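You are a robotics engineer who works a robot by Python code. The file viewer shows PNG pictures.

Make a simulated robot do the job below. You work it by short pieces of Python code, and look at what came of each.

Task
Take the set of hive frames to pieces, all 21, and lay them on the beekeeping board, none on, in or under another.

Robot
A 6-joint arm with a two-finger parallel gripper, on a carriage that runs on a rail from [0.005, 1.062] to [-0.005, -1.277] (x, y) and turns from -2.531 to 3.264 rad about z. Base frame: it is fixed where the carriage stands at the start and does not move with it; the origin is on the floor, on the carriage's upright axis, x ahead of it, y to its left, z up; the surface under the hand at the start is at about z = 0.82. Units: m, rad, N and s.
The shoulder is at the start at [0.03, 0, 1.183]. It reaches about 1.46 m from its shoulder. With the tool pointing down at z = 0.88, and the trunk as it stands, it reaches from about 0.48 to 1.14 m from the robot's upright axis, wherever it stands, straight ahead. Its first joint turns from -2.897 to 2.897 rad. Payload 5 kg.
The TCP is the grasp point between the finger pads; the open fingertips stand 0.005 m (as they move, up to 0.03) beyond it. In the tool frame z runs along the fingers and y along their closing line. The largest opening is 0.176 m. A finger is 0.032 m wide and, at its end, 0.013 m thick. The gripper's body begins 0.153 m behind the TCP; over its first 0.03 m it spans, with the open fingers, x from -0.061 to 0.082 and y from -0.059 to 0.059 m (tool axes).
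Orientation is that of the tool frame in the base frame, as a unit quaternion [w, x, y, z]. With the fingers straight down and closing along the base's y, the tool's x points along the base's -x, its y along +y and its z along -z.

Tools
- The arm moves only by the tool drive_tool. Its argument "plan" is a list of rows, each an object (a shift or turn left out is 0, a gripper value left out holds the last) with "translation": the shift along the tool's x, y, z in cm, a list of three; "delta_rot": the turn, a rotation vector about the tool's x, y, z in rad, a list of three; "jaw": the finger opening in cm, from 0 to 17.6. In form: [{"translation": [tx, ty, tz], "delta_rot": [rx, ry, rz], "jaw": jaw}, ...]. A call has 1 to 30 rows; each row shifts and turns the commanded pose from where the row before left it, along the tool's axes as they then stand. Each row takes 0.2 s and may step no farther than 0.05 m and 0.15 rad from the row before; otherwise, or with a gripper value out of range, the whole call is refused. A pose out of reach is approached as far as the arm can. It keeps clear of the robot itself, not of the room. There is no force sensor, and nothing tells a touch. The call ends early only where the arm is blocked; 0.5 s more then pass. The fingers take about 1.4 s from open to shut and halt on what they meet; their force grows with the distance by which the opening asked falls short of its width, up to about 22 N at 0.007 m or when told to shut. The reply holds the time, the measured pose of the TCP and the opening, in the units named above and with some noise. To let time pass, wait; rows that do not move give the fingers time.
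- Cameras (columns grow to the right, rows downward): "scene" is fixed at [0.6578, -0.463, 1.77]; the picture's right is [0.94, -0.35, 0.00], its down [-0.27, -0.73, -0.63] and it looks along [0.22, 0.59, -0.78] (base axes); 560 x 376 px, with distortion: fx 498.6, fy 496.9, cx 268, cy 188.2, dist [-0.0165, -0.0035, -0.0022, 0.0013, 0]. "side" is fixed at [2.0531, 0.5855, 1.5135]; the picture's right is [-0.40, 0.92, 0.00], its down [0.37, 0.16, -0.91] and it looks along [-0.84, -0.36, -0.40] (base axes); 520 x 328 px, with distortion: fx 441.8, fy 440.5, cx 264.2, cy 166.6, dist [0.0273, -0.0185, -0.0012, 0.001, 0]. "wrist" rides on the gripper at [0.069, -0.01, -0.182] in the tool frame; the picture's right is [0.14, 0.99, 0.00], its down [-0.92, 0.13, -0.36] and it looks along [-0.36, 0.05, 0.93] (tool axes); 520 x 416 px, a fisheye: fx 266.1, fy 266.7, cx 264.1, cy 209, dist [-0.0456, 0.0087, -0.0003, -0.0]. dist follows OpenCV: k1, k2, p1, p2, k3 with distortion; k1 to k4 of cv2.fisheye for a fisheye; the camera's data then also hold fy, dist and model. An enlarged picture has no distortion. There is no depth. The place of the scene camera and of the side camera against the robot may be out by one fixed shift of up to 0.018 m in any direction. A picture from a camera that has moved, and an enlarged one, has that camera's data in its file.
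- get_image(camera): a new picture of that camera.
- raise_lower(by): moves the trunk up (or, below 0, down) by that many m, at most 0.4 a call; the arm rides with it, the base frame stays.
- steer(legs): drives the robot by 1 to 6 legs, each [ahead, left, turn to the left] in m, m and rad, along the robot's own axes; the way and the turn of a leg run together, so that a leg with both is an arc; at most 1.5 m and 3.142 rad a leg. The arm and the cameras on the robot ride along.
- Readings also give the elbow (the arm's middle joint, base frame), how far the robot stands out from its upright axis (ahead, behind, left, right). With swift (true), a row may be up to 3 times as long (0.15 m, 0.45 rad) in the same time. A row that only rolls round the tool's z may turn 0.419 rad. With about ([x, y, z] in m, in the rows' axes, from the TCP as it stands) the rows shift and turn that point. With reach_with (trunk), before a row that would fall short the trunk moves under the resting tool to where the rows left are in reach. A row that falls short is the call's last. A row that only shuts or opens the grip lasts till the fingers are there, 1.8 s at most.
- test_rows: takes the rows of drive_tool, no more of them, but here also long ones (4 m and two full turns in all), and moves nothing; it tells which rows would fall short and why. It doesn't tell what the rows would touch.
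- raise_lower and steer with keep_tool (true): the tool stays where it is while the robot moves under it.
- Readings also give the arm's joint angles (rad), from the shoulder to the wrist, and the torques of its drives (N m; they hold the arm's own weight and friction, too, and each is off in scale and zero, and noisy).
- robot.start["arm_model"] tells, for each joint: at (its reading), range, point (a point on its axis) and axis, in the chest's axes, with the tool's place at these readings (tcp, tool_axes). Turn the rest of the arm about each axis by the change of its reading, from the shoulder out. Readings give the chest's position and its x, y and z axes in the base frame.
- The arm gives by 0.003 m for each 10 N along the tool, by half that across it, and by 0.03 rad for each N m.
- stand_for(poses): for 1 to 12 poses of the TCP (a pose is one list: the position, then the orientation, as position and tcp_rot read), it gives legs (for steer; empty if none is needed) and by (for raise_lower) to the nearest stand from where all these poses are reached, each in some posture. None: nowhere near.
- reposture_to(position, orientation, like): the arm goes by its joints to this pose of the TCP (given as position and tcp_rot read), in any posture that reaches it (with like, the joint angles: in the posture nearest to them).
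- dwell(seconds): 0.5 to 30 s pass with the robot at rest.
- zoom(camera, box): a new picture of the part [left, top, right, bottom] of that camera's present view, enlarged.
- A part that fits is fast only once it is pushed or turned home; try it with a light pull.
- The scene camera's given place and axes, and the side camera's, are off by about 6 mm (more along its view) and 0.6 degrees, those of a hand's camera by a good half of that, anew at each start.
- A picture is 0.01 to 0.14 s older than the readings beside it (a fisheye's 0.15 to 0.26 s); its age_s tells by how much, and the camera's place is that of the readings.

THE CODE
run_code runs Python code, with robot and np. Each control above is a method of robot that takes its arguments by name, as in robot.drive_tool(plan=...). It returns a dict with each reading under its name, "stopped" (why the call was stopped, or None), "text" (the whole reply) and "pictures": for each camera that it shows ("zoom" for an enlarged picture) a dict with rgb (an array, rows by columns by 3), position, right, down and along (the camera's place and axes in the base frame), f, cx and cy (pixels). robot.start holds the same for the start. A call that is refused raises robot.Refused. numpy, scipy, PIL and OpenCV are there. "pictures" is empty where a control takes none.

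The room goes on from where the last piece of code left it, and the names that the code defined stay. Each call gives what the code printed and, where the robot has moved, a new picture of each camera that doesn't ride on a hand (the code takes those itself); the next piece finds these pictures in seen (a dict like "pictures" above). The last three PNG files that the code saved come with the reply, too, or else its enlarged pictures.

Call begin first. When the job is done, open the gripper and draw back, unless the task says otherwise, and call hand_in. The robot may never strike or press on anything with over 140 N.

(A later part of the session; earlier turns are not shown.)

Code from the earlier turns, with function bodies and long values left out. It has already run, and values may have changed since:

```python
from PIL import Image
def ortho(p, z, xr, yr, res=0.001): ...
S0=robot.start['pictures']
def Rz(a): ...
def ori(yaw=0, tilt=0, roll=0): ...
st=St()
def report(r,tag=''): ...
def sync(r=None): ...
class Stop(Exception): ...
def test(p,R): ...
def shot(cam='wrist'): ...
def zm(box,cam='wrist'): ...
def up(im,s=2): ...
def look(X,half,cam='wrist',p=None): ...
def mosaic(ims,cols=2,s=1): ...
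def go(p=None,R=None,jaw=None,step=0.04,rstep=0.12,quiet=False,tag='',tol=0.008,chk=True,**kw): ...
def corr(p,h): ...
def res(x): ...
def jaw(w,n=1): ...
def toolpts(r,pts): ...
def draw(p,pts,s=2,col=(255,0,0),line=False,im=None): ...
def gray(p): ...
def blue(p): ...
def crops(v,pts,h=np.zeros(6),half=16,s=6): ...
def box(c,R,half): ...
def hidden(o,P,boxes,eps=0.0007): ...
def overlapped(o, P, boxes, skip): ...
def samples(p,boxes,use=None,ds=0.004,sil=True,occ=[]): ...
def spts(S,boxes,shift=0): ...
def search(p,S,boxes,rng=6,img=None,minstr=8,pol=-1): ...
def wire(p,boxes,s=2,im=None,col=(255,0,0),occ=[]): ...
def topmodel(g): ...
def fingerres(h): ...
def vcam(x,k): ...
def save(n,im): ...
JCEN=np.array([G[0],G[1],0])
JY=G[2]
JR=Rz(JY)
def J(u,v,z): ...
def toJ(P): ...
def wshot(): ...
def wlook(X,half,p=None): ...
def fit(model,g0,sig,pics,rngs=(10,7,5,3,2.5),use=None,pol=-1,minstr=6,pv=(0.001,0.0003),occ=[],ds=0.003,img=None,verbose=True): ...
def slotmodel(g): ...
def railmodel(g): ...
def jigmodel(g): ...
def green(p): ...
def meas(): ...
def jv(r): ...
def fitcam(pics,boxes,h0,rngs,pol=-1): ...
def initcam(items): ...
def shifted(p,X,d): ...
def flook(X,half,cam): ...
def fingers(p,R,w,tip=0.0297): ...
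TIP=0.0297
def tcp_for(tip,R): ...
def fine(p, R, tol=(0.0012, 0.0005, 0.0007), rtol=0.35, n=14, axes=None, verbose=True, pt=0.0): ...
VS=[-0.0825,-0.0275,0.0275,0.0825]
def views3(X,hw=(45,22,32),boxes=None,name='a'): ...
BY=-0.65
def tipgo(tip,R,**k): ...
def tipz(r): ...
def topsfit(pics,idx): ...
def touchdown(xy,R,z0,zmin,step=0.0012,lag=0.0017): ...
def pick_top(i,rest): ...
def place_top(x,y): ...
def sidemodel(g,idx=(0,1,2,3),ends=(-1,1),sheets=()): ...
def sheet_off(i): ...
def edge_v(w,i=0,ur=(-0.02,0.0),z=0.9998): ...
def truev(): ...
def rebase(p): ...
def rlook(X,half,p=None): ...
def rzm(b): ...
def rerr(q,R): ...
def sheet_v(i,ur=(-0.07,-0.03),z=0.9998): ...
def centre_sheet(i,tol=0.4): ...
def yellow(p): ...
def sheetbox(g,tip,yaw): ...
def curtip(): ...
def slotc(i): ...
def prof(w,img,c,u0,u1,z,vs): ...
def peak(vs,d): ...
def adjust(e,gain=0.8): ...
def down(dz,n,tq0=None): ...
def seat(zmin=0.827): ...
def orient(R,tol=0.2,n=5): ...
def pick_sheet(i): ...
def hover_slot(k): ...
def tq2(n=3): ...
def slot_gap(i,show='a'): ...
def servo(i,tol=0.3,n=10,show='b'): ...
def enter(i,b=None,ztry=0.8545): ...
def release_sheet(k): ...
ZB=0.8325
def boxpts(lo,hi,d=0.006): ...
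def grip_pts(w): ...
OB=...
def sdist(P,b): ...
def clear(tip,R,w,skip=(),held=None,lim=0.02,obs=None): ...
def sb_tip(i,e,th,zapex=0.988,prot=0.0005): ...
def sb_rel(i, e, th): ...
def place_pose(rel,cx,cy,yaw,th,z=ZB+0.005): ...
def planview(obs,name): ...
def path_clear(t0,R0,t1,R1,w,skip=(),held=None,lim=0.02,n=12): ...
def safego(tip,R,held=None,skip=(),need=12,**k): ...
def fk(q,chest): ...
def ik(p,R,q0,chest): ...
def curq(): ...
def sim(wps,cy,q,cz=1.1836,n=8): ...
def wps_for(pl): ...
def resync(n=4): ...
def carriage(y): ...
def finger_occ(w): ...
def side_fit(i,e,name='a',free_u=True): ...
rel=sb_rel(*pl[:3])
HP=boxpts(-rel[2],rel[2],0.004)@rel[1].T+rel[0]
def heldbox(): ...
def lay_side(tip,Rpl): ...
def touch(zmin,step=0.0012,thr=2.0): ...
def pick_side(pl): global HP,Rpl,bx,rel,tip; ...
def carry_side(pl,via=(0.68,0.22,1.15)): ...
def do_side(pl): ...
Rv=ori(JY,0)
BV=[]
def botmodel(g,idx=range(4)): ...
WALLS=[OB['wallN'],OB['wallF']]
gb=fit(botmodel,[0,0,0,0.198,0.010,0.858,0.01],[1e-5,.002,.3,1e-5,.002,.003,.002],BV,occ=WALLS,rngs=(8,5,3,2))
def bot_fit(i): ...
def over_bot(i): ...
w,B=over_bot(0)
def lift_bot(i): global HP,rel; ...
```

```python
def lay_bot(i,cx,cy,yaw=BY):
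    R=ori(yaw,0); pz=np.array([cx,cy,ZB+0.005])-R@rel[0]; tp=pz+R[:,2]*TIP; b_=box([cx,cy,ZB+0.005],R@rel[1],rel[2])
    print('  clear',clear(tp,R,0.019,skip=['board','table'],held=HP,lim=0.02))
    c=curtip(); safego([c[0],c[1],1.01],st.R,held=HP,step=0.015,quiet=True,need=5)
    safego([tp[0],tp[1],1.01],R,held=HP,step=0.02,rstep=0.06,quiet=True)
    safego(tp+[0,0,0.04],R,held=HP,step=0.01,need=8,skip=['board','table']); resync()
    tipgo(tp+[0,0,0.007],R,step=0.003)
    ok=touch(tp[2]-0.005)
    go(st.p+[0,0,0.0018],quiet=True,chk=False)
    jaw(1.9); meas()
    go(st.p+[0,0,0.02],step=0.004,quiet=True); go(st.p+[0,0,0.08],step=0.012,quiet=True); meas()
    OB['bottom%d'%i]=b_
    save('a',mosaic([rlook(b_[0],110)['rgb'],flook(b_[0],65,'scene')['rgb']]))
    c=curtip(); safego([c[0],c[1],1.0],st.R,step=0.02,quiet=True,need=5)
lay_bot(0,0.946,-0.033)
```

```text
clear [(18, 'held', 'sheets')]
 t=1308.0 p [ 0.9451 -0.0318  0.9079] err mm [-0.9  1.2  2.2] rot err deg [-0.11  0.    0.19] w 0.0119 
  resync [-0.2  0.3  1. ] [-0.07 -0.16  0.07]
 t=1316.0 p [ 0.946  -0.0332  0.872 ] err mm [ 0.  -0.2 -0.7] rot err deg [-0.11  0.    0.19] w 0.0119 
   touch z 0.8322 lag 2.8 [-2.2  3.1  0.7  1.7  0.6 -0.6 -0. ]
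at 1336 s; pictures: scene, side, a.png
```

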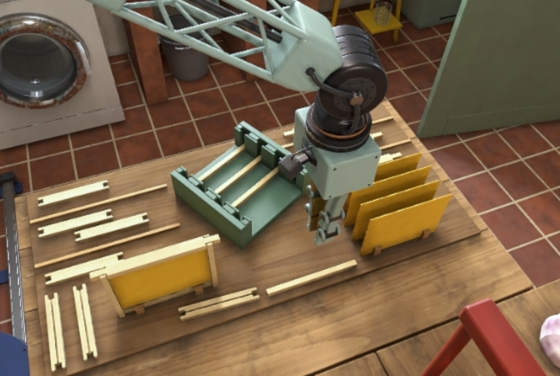

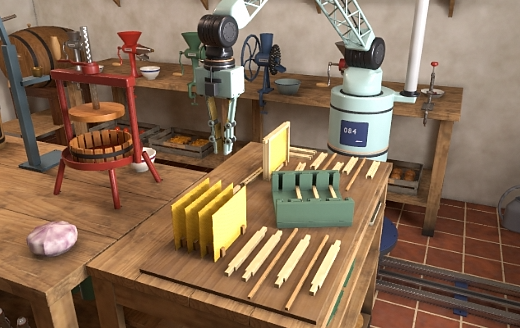

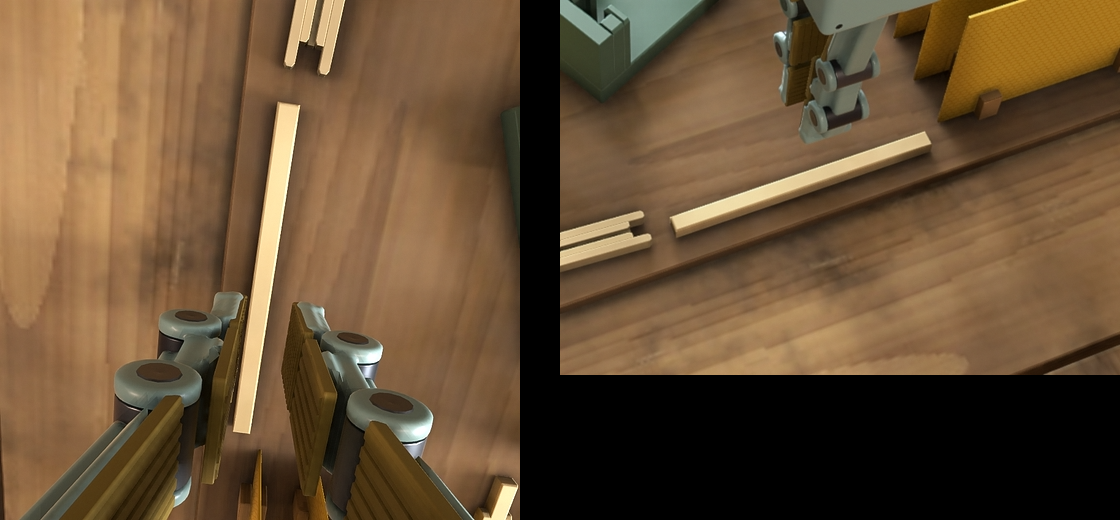

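```python
safego(J(0,VS[1],1.0),Rv,step=0.02,rstep=0.06)
over_bot(1); lift_bot(1); lay_bot(1,0.938,0.006)
save('c',np.array(Image.open('a.png')))
safego(J(0,VS[2],1.0),Rv,step=0.02,rstep=0.06)
over_bot(2); lift_bot(2); lay_bot(2,0.938,0.045)
```

```text
t=1339.0 p [0.9016 0.2086 1.0288] err mm [-0.   1.3 -0.9] rot err deg [-0.31 -0.19 -0.01] w 0.0194 
  orient 1 [-0.07  0.16  0.04]
  resync [ 0.   0.1 -0.1] [-0.04  0.23  0.06]
  bar dv 0.5 yaw -0.13; tcp dv 0.0 [-0.04  0.22  0.06]
 t=1351.7 p [0.9014 0.2081 0.8956] err mm [ 0.   0.3 -0.1] rot err deg [ 0.04  0.36 -0.01] w 0.0259 
 t=1352.8 p [0.9009 0.209  0.884 ] err mm [-0.5  1.2 -1.2] rot err deg [ 0.04  0.36 -0.01] w 0.0259 
  bar dv -0.6 yaw 0.00; tcp dv 0.5 [0.05 0.16 0.03]
  bar dv -0.1 yaw 0.02; tcp dv -0.3 [-0.01  0.15  0.05]
  grip 0.012
   dtq [-0.   0.2 -1.5 -0.7 -0.1  0.  -0. ] 0.012
   dtq [ 0.6  1.3 -1.2 -0.2 -0.1  0.2 -0. ] 0.012
   dtq [ 0.7  1.6 -1.3 -0.9 -0.3  0.1 -0.2] 0.012
   dtq [ 0.6  1.4 -0.6 -2.1 -0.1 -0.1 -0. ] 0.012
  clear [(10, 'fingers', 'bottom0'), (10, 'tips', 'bottom0'), (19, 'held', 'side1F')]
 t=1375.8 p [0.9389 0.0062 0.9044] err mm [ 0.9  0.2 -1.3] rot err deg [ 0.11 -0.12 -0.04] w 0.012 
  resync [-1.   0.3 -0.5] [-0.03 -0.17 -0.04]
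 t=1383.7 p [0.9376 0.0058 0.8727] err mm [-0.4 -0.2  0. ] rot err deg [ 0.11 -0.12 -0.04] w 0.012 
   touch z 0.8346 lag 0.6 [-1.2  2.   0.4  0.3  0.3 -1.1  0.1]
 t=1404.0 p [0.8795 0.2566 1.0294] err mm [ 1.7 -0.3 -0.3] rot err deg [0.   0.   0.21] w 0.019 
  orient 0 [0.02 0.15 0.2 ]
  resync [ 1.3  1.  -1.2] [-0.03  0.07  0.1 ]
  bar dv 0.6 yaw -0.23; tcp dv 0.4 [-0.03  0.07  0.1 ]
 t=1416.0 p [0.8759 0.2562 0.8977] err mm [-1.6 -1.2  2. ] rot err deg [0.11 0.03 0.21] w 0.0259 
 t=1417.2 p [0.8775 0.2569 0.8858] err mm [-0.  -0.5  0.6] rot err deg [0.   0.   0.21] w 0.0259 
  bar dv 1.6 yaw -0.07; tcp dv 0.6 [-0.02  0.01  0.16]
  bar dv 1.6 yaw -0.14; tcp dv 1.3 [-0.    0.05  0.08]
  grip 0.0122
   dtq [-0.8 -0.1  0.2 -0.3  0.1  0.1 -0. ] 0.0122
   dtq [-0.7  0.4  0.1 -1.2  0.  -0.1  0.1] 0.0122
   dtq [ 0.6  1.4  0.3 -1.4 -0.3  0.6  0.3] 0.0122
   dtq [-0.5  1.6  0.2 -1.7  0.1  0.1 -0. ] 0.0122
  clear [(10, 'fingers', 'bottom1'), (10, 'tips', 'bottom1')]
 t=1440.2 p [0.9367 0.0417 0.9055] err mm [-1.3 -3.3 -0.2] rot err deg [0.34 0.11 0.19] w 0.0122 
  resync [-0.4 -1.5  0.1] [0.28 0.06 0.16]
 t=1448.6 p [0.9383 0.0451 0.8709] err mm [ 0.3  0.1 -1.8] rot err deg [0.35 0.23 0.19] w 0.0122 
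   touch z 0.8346 lag 1.9 [-0.1  2.2  0.1  1.8  0.1 -0.   0. ]
at 1465 s; pictures: scene, side, c.png, b.png, a.png
```

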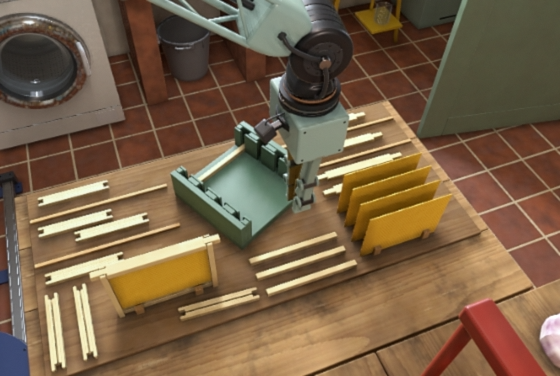

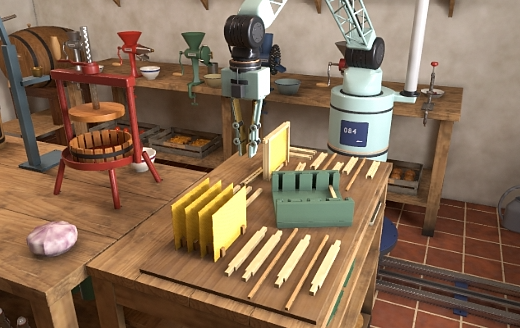

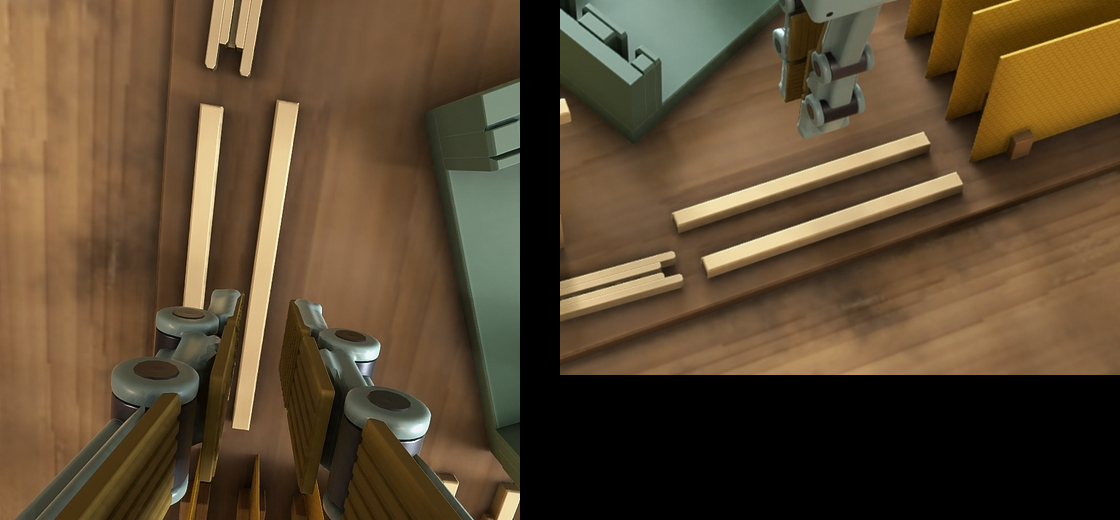

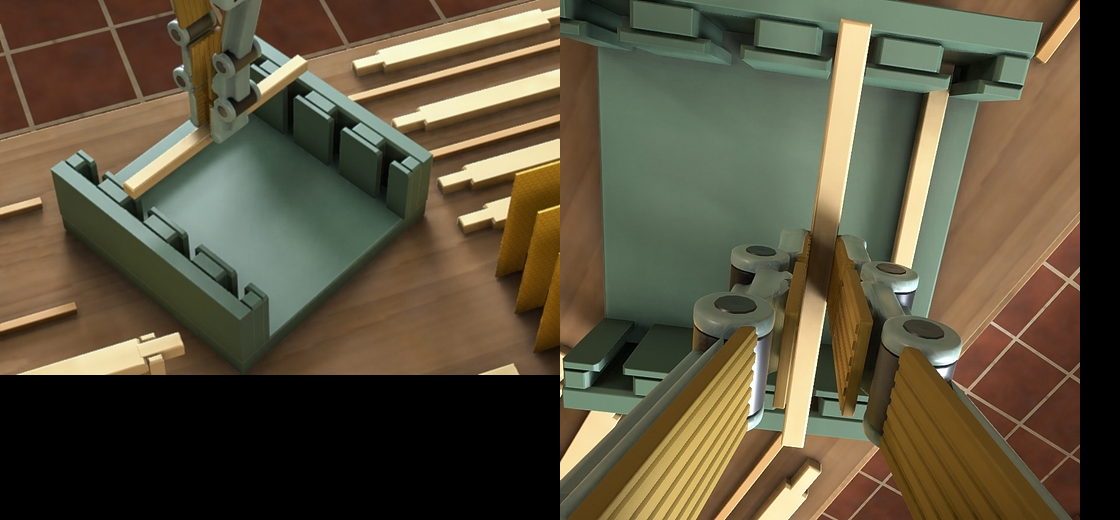

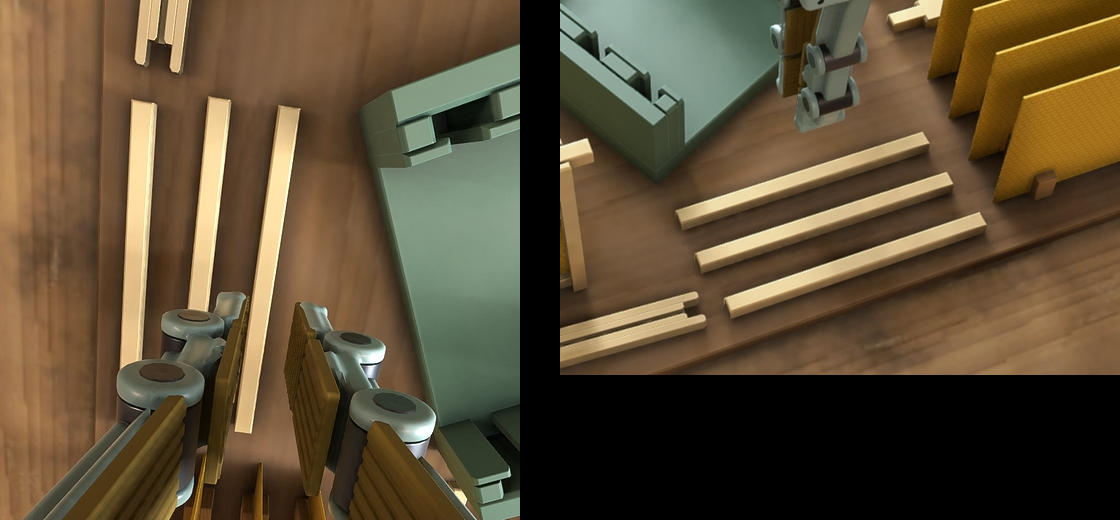

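```python
safego(J(0,VS[3],1.0),Rv,step=0.02,rstep=0.06)
over_bot(3); lift_bot(3); lay_bot(3,0.716,0.371)
```

```text
t=1468.5 p [0.8521 0.3061 1.0289] err mm [-1.9 -0.3 -0.8] rot err deg [-0.36  0.04 -0.12] w 0.019 
  orient 1 [0.07 0.26 0.11]
  resync [-0.5 -0.2 -0.4] [0.1  0.28 0.1 ]
  bar dv 1.3 yaw -0.20; tcp dv -0.0 [0.1  0.28 0.1 ]
 t=1481.7 p [0.8539 0.3066 0.8972] err mm [ 0.5 -1.   1.5] rot err deg [0.06 0.25 0.1 ] w 0.0261 
 t=1483.0 p [0.8525 0.3084 0.8847] err mm [-0.9  0.8 -0.5] rot err deg [0.06 0.25 0.1 ] w 0.0261 
  bar dv -0.4 yaw -0.09; tcp dv 1.3 [0.04 0.19 0.11]
  bar dv 0.3 yaw -0.16; tcp dv 0.1 [0.05 0.18 0.19]
  grip 0.012
   dtq [ 0.3  0.5  0.1  0.4  0.  -0.  -0.1] 0.012
   dtq [-0.1  1.4  0.5  0.4  0.  -0.1 -0. ] 0.012
   dtq [ 0.9  2.6  0.6 -0.7 -0.3 -0.   0.1] 0.012
   dtq [-0.1  2.8 -0.7 -1.4 -0.  -0.1  0.1] 0.012
  clear []
 t=1505.4 p [0.7157 0.3697 0.9069] err mm [-0.3 -1.3  1.2] rot err deg [0.   0.23 0.42] w 0.012 
  resync [-0.6 -0.2  2.1] [-0.06  0.26  0.36]
 t=1513.5 p [0.7159 0.3706 0.8719] err mm [-0.1 -0.4 -0.8] rot err deg [0.   0.23 0.42] w 0.012 
   touch z 0.8322 lag 3.6 [ 3.   3.8  0.5  1.9 -0.7 -0.8  0.2]
at 1534 s; pictures: scene, side, b.png, a.png
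```

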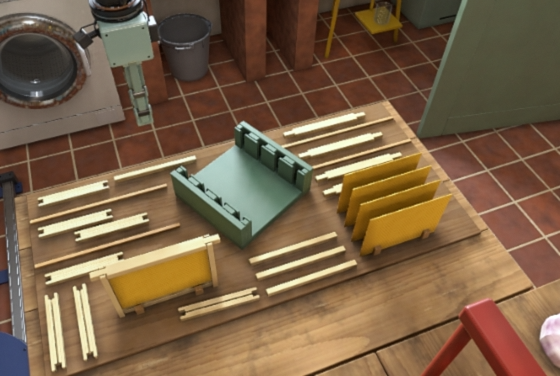

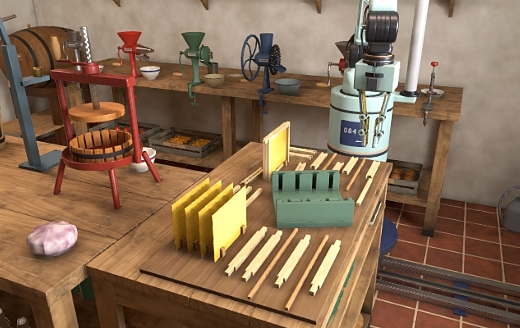

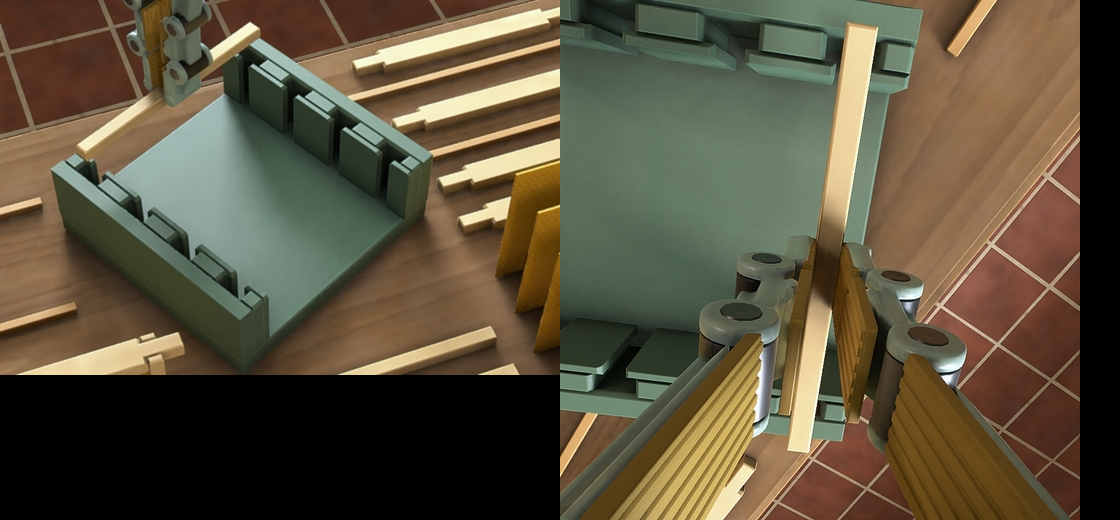

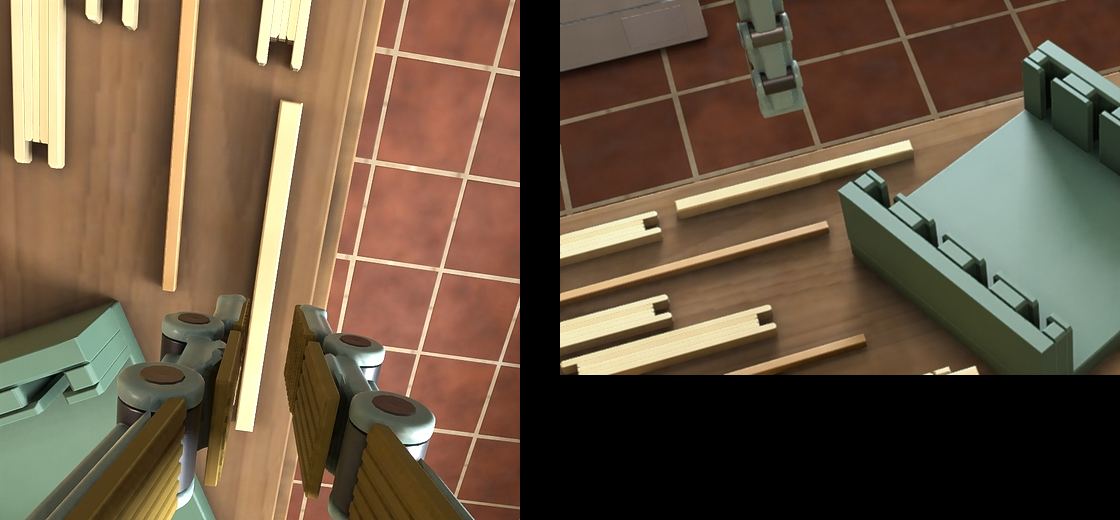

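```python
safego([0.72,0.3,1.15],st.R,step=0.025)
jaw(17.6)
FS=[]
for P,R in [([0.66,0.2,1.17],ori(0,0)),([0.95,0.14,1.17],ori(0,5)),([1.13,0.2,1.15],ori(0,18))]:
    go(P,R,step=0.025); meas(); robot.dwell(seconds=0.5)
    FS.append(wlook([{0:0.60,1:0.89,2:1.15}[len(FS)],0.17,0.835],128))
go([0.62,0.19,1.25],ori(0,0),step=0.03); robot.dwell(seconds=3)
save('a',mosaic([q['rgb'] for q in FS],3,1.15))
ims=[ortho(q,0.84,x_,(-0.09,0.44),0.0007) for q,x_ in zip(FS,[(0.38,0.76),(0.76,1.03),(1.03,1.39)])]
save('b',np.hstack(ims))
a=flook([0.657,0.03,0.91],70,'scene'); s0=S0['scene']['rgb'].astype(float); s1=shot('scene')['rgb'].astype(float)
print('sample region change',np.abs(s0[245:300,115:205]-s1[245:300,115:205]).mean())
save('c',np.hstack([up(S0['scene']['rgb'],1.5),up(s1.astype(np.uint8),1.5)]))
```

```text
t=1535.4 p [0.7191 0.2985 1.1808] err mm [-0.9 -1.5  1.1] rot err deg [0.46 0.11 0.31] w 0.019 
 t=1538.4 p [0.661  0.196  1.1705] err mm [ 1.  -4.   0.5] rot err deg [ 0.57 -0.11  0.23] w 0.1761 
 t=1542.4 p [0.9525 0.1396 1.167 ] err mm [ 2.5 -0.4 -3. ] rot err deg [-0.01  0.53  0.34] w 0.1761 
 t=1545.4 p [1.1309 0.202  1.1472] err mm [ 0.9  2.  -2.8] rot err deg [ 0.02  0.86 -0.11] w 0.1761 
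 t=1550.4 p [0.6227 0.188  1.2493] err mm [ 2.7 -2.  -0.7] rot err deg [ 0.34 -0.57  0.11] w 0.1761 
sample region change 2.637710437710438
at 1553 s; pictures: scene, side, a.png, b.png, c.png
```

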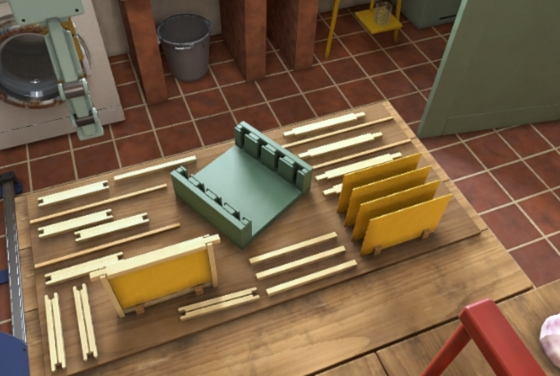

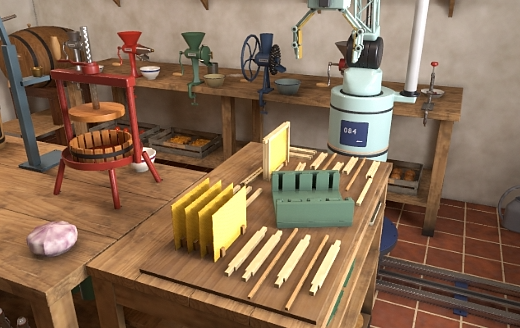

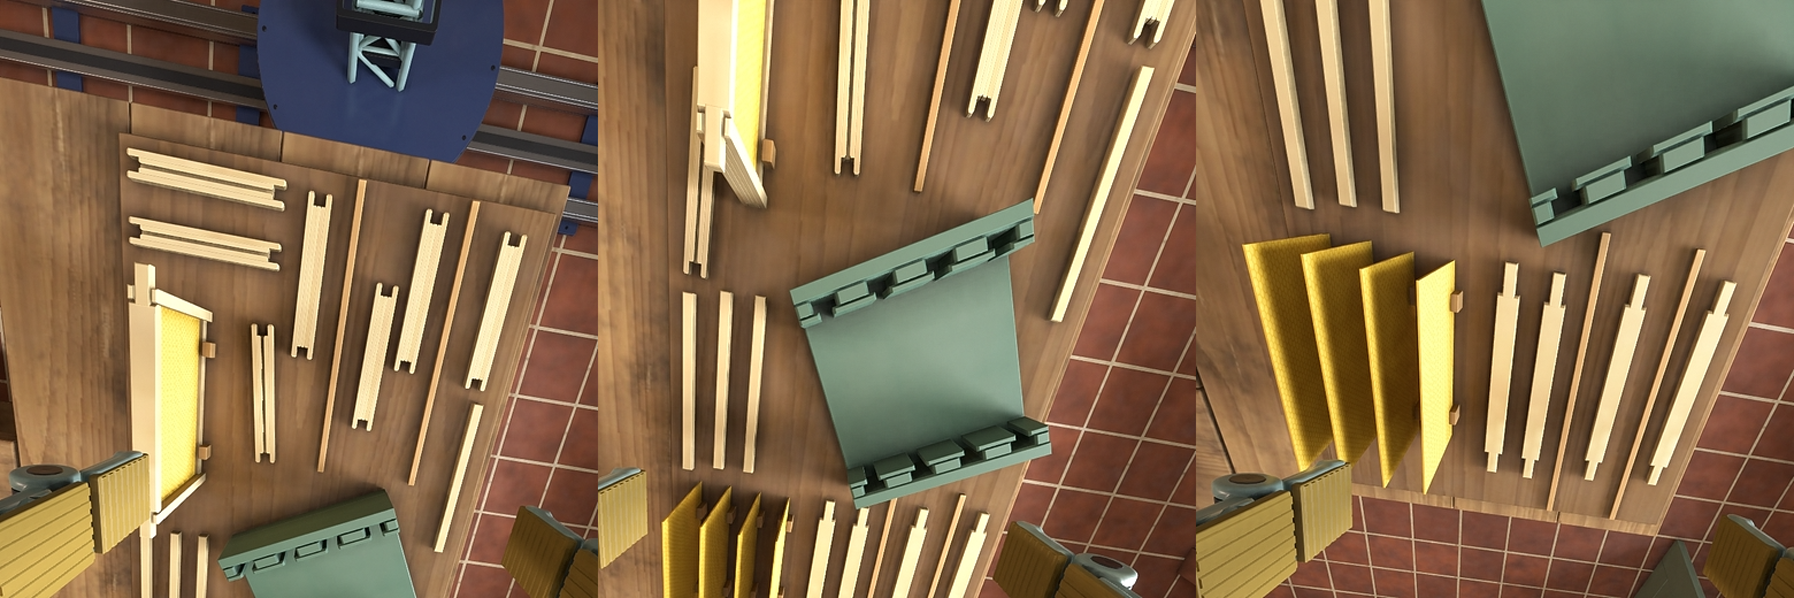

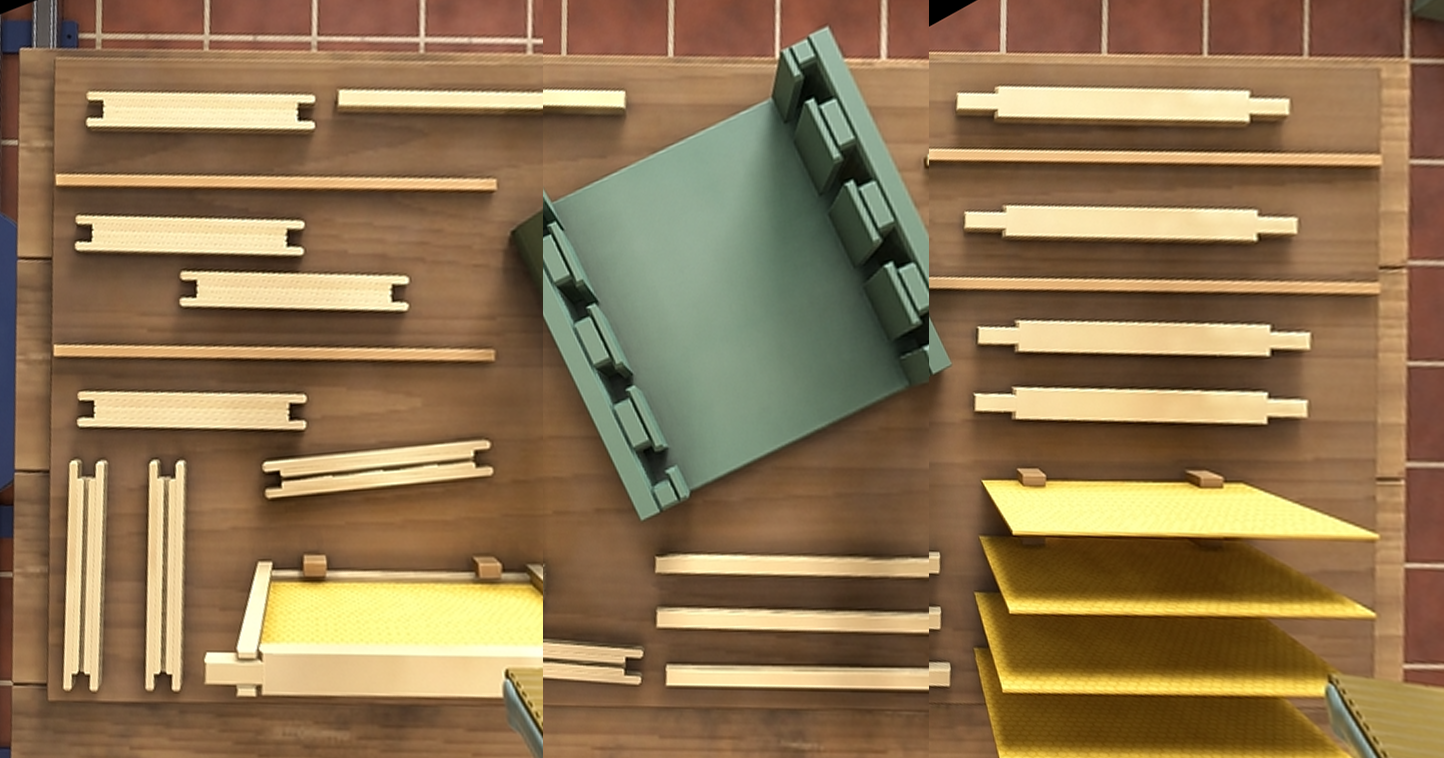

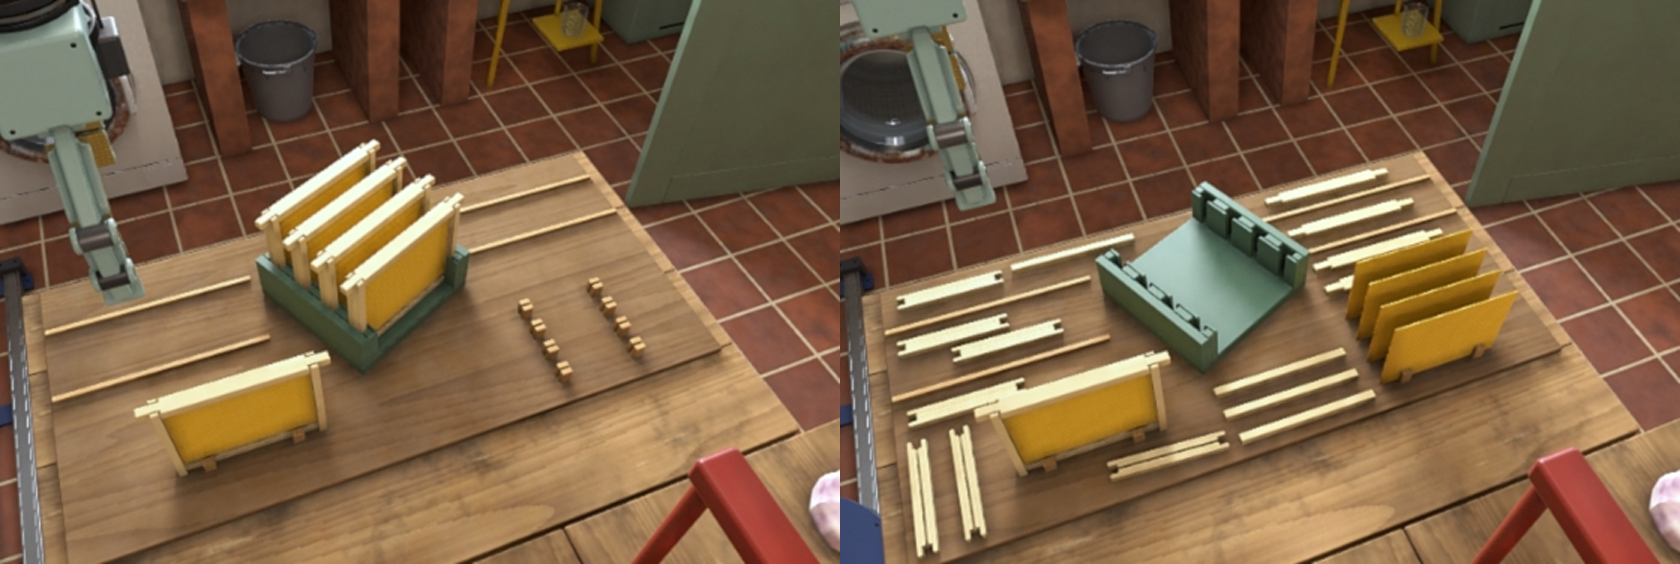

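Request:
hand_in()

```text
Handed in.
```

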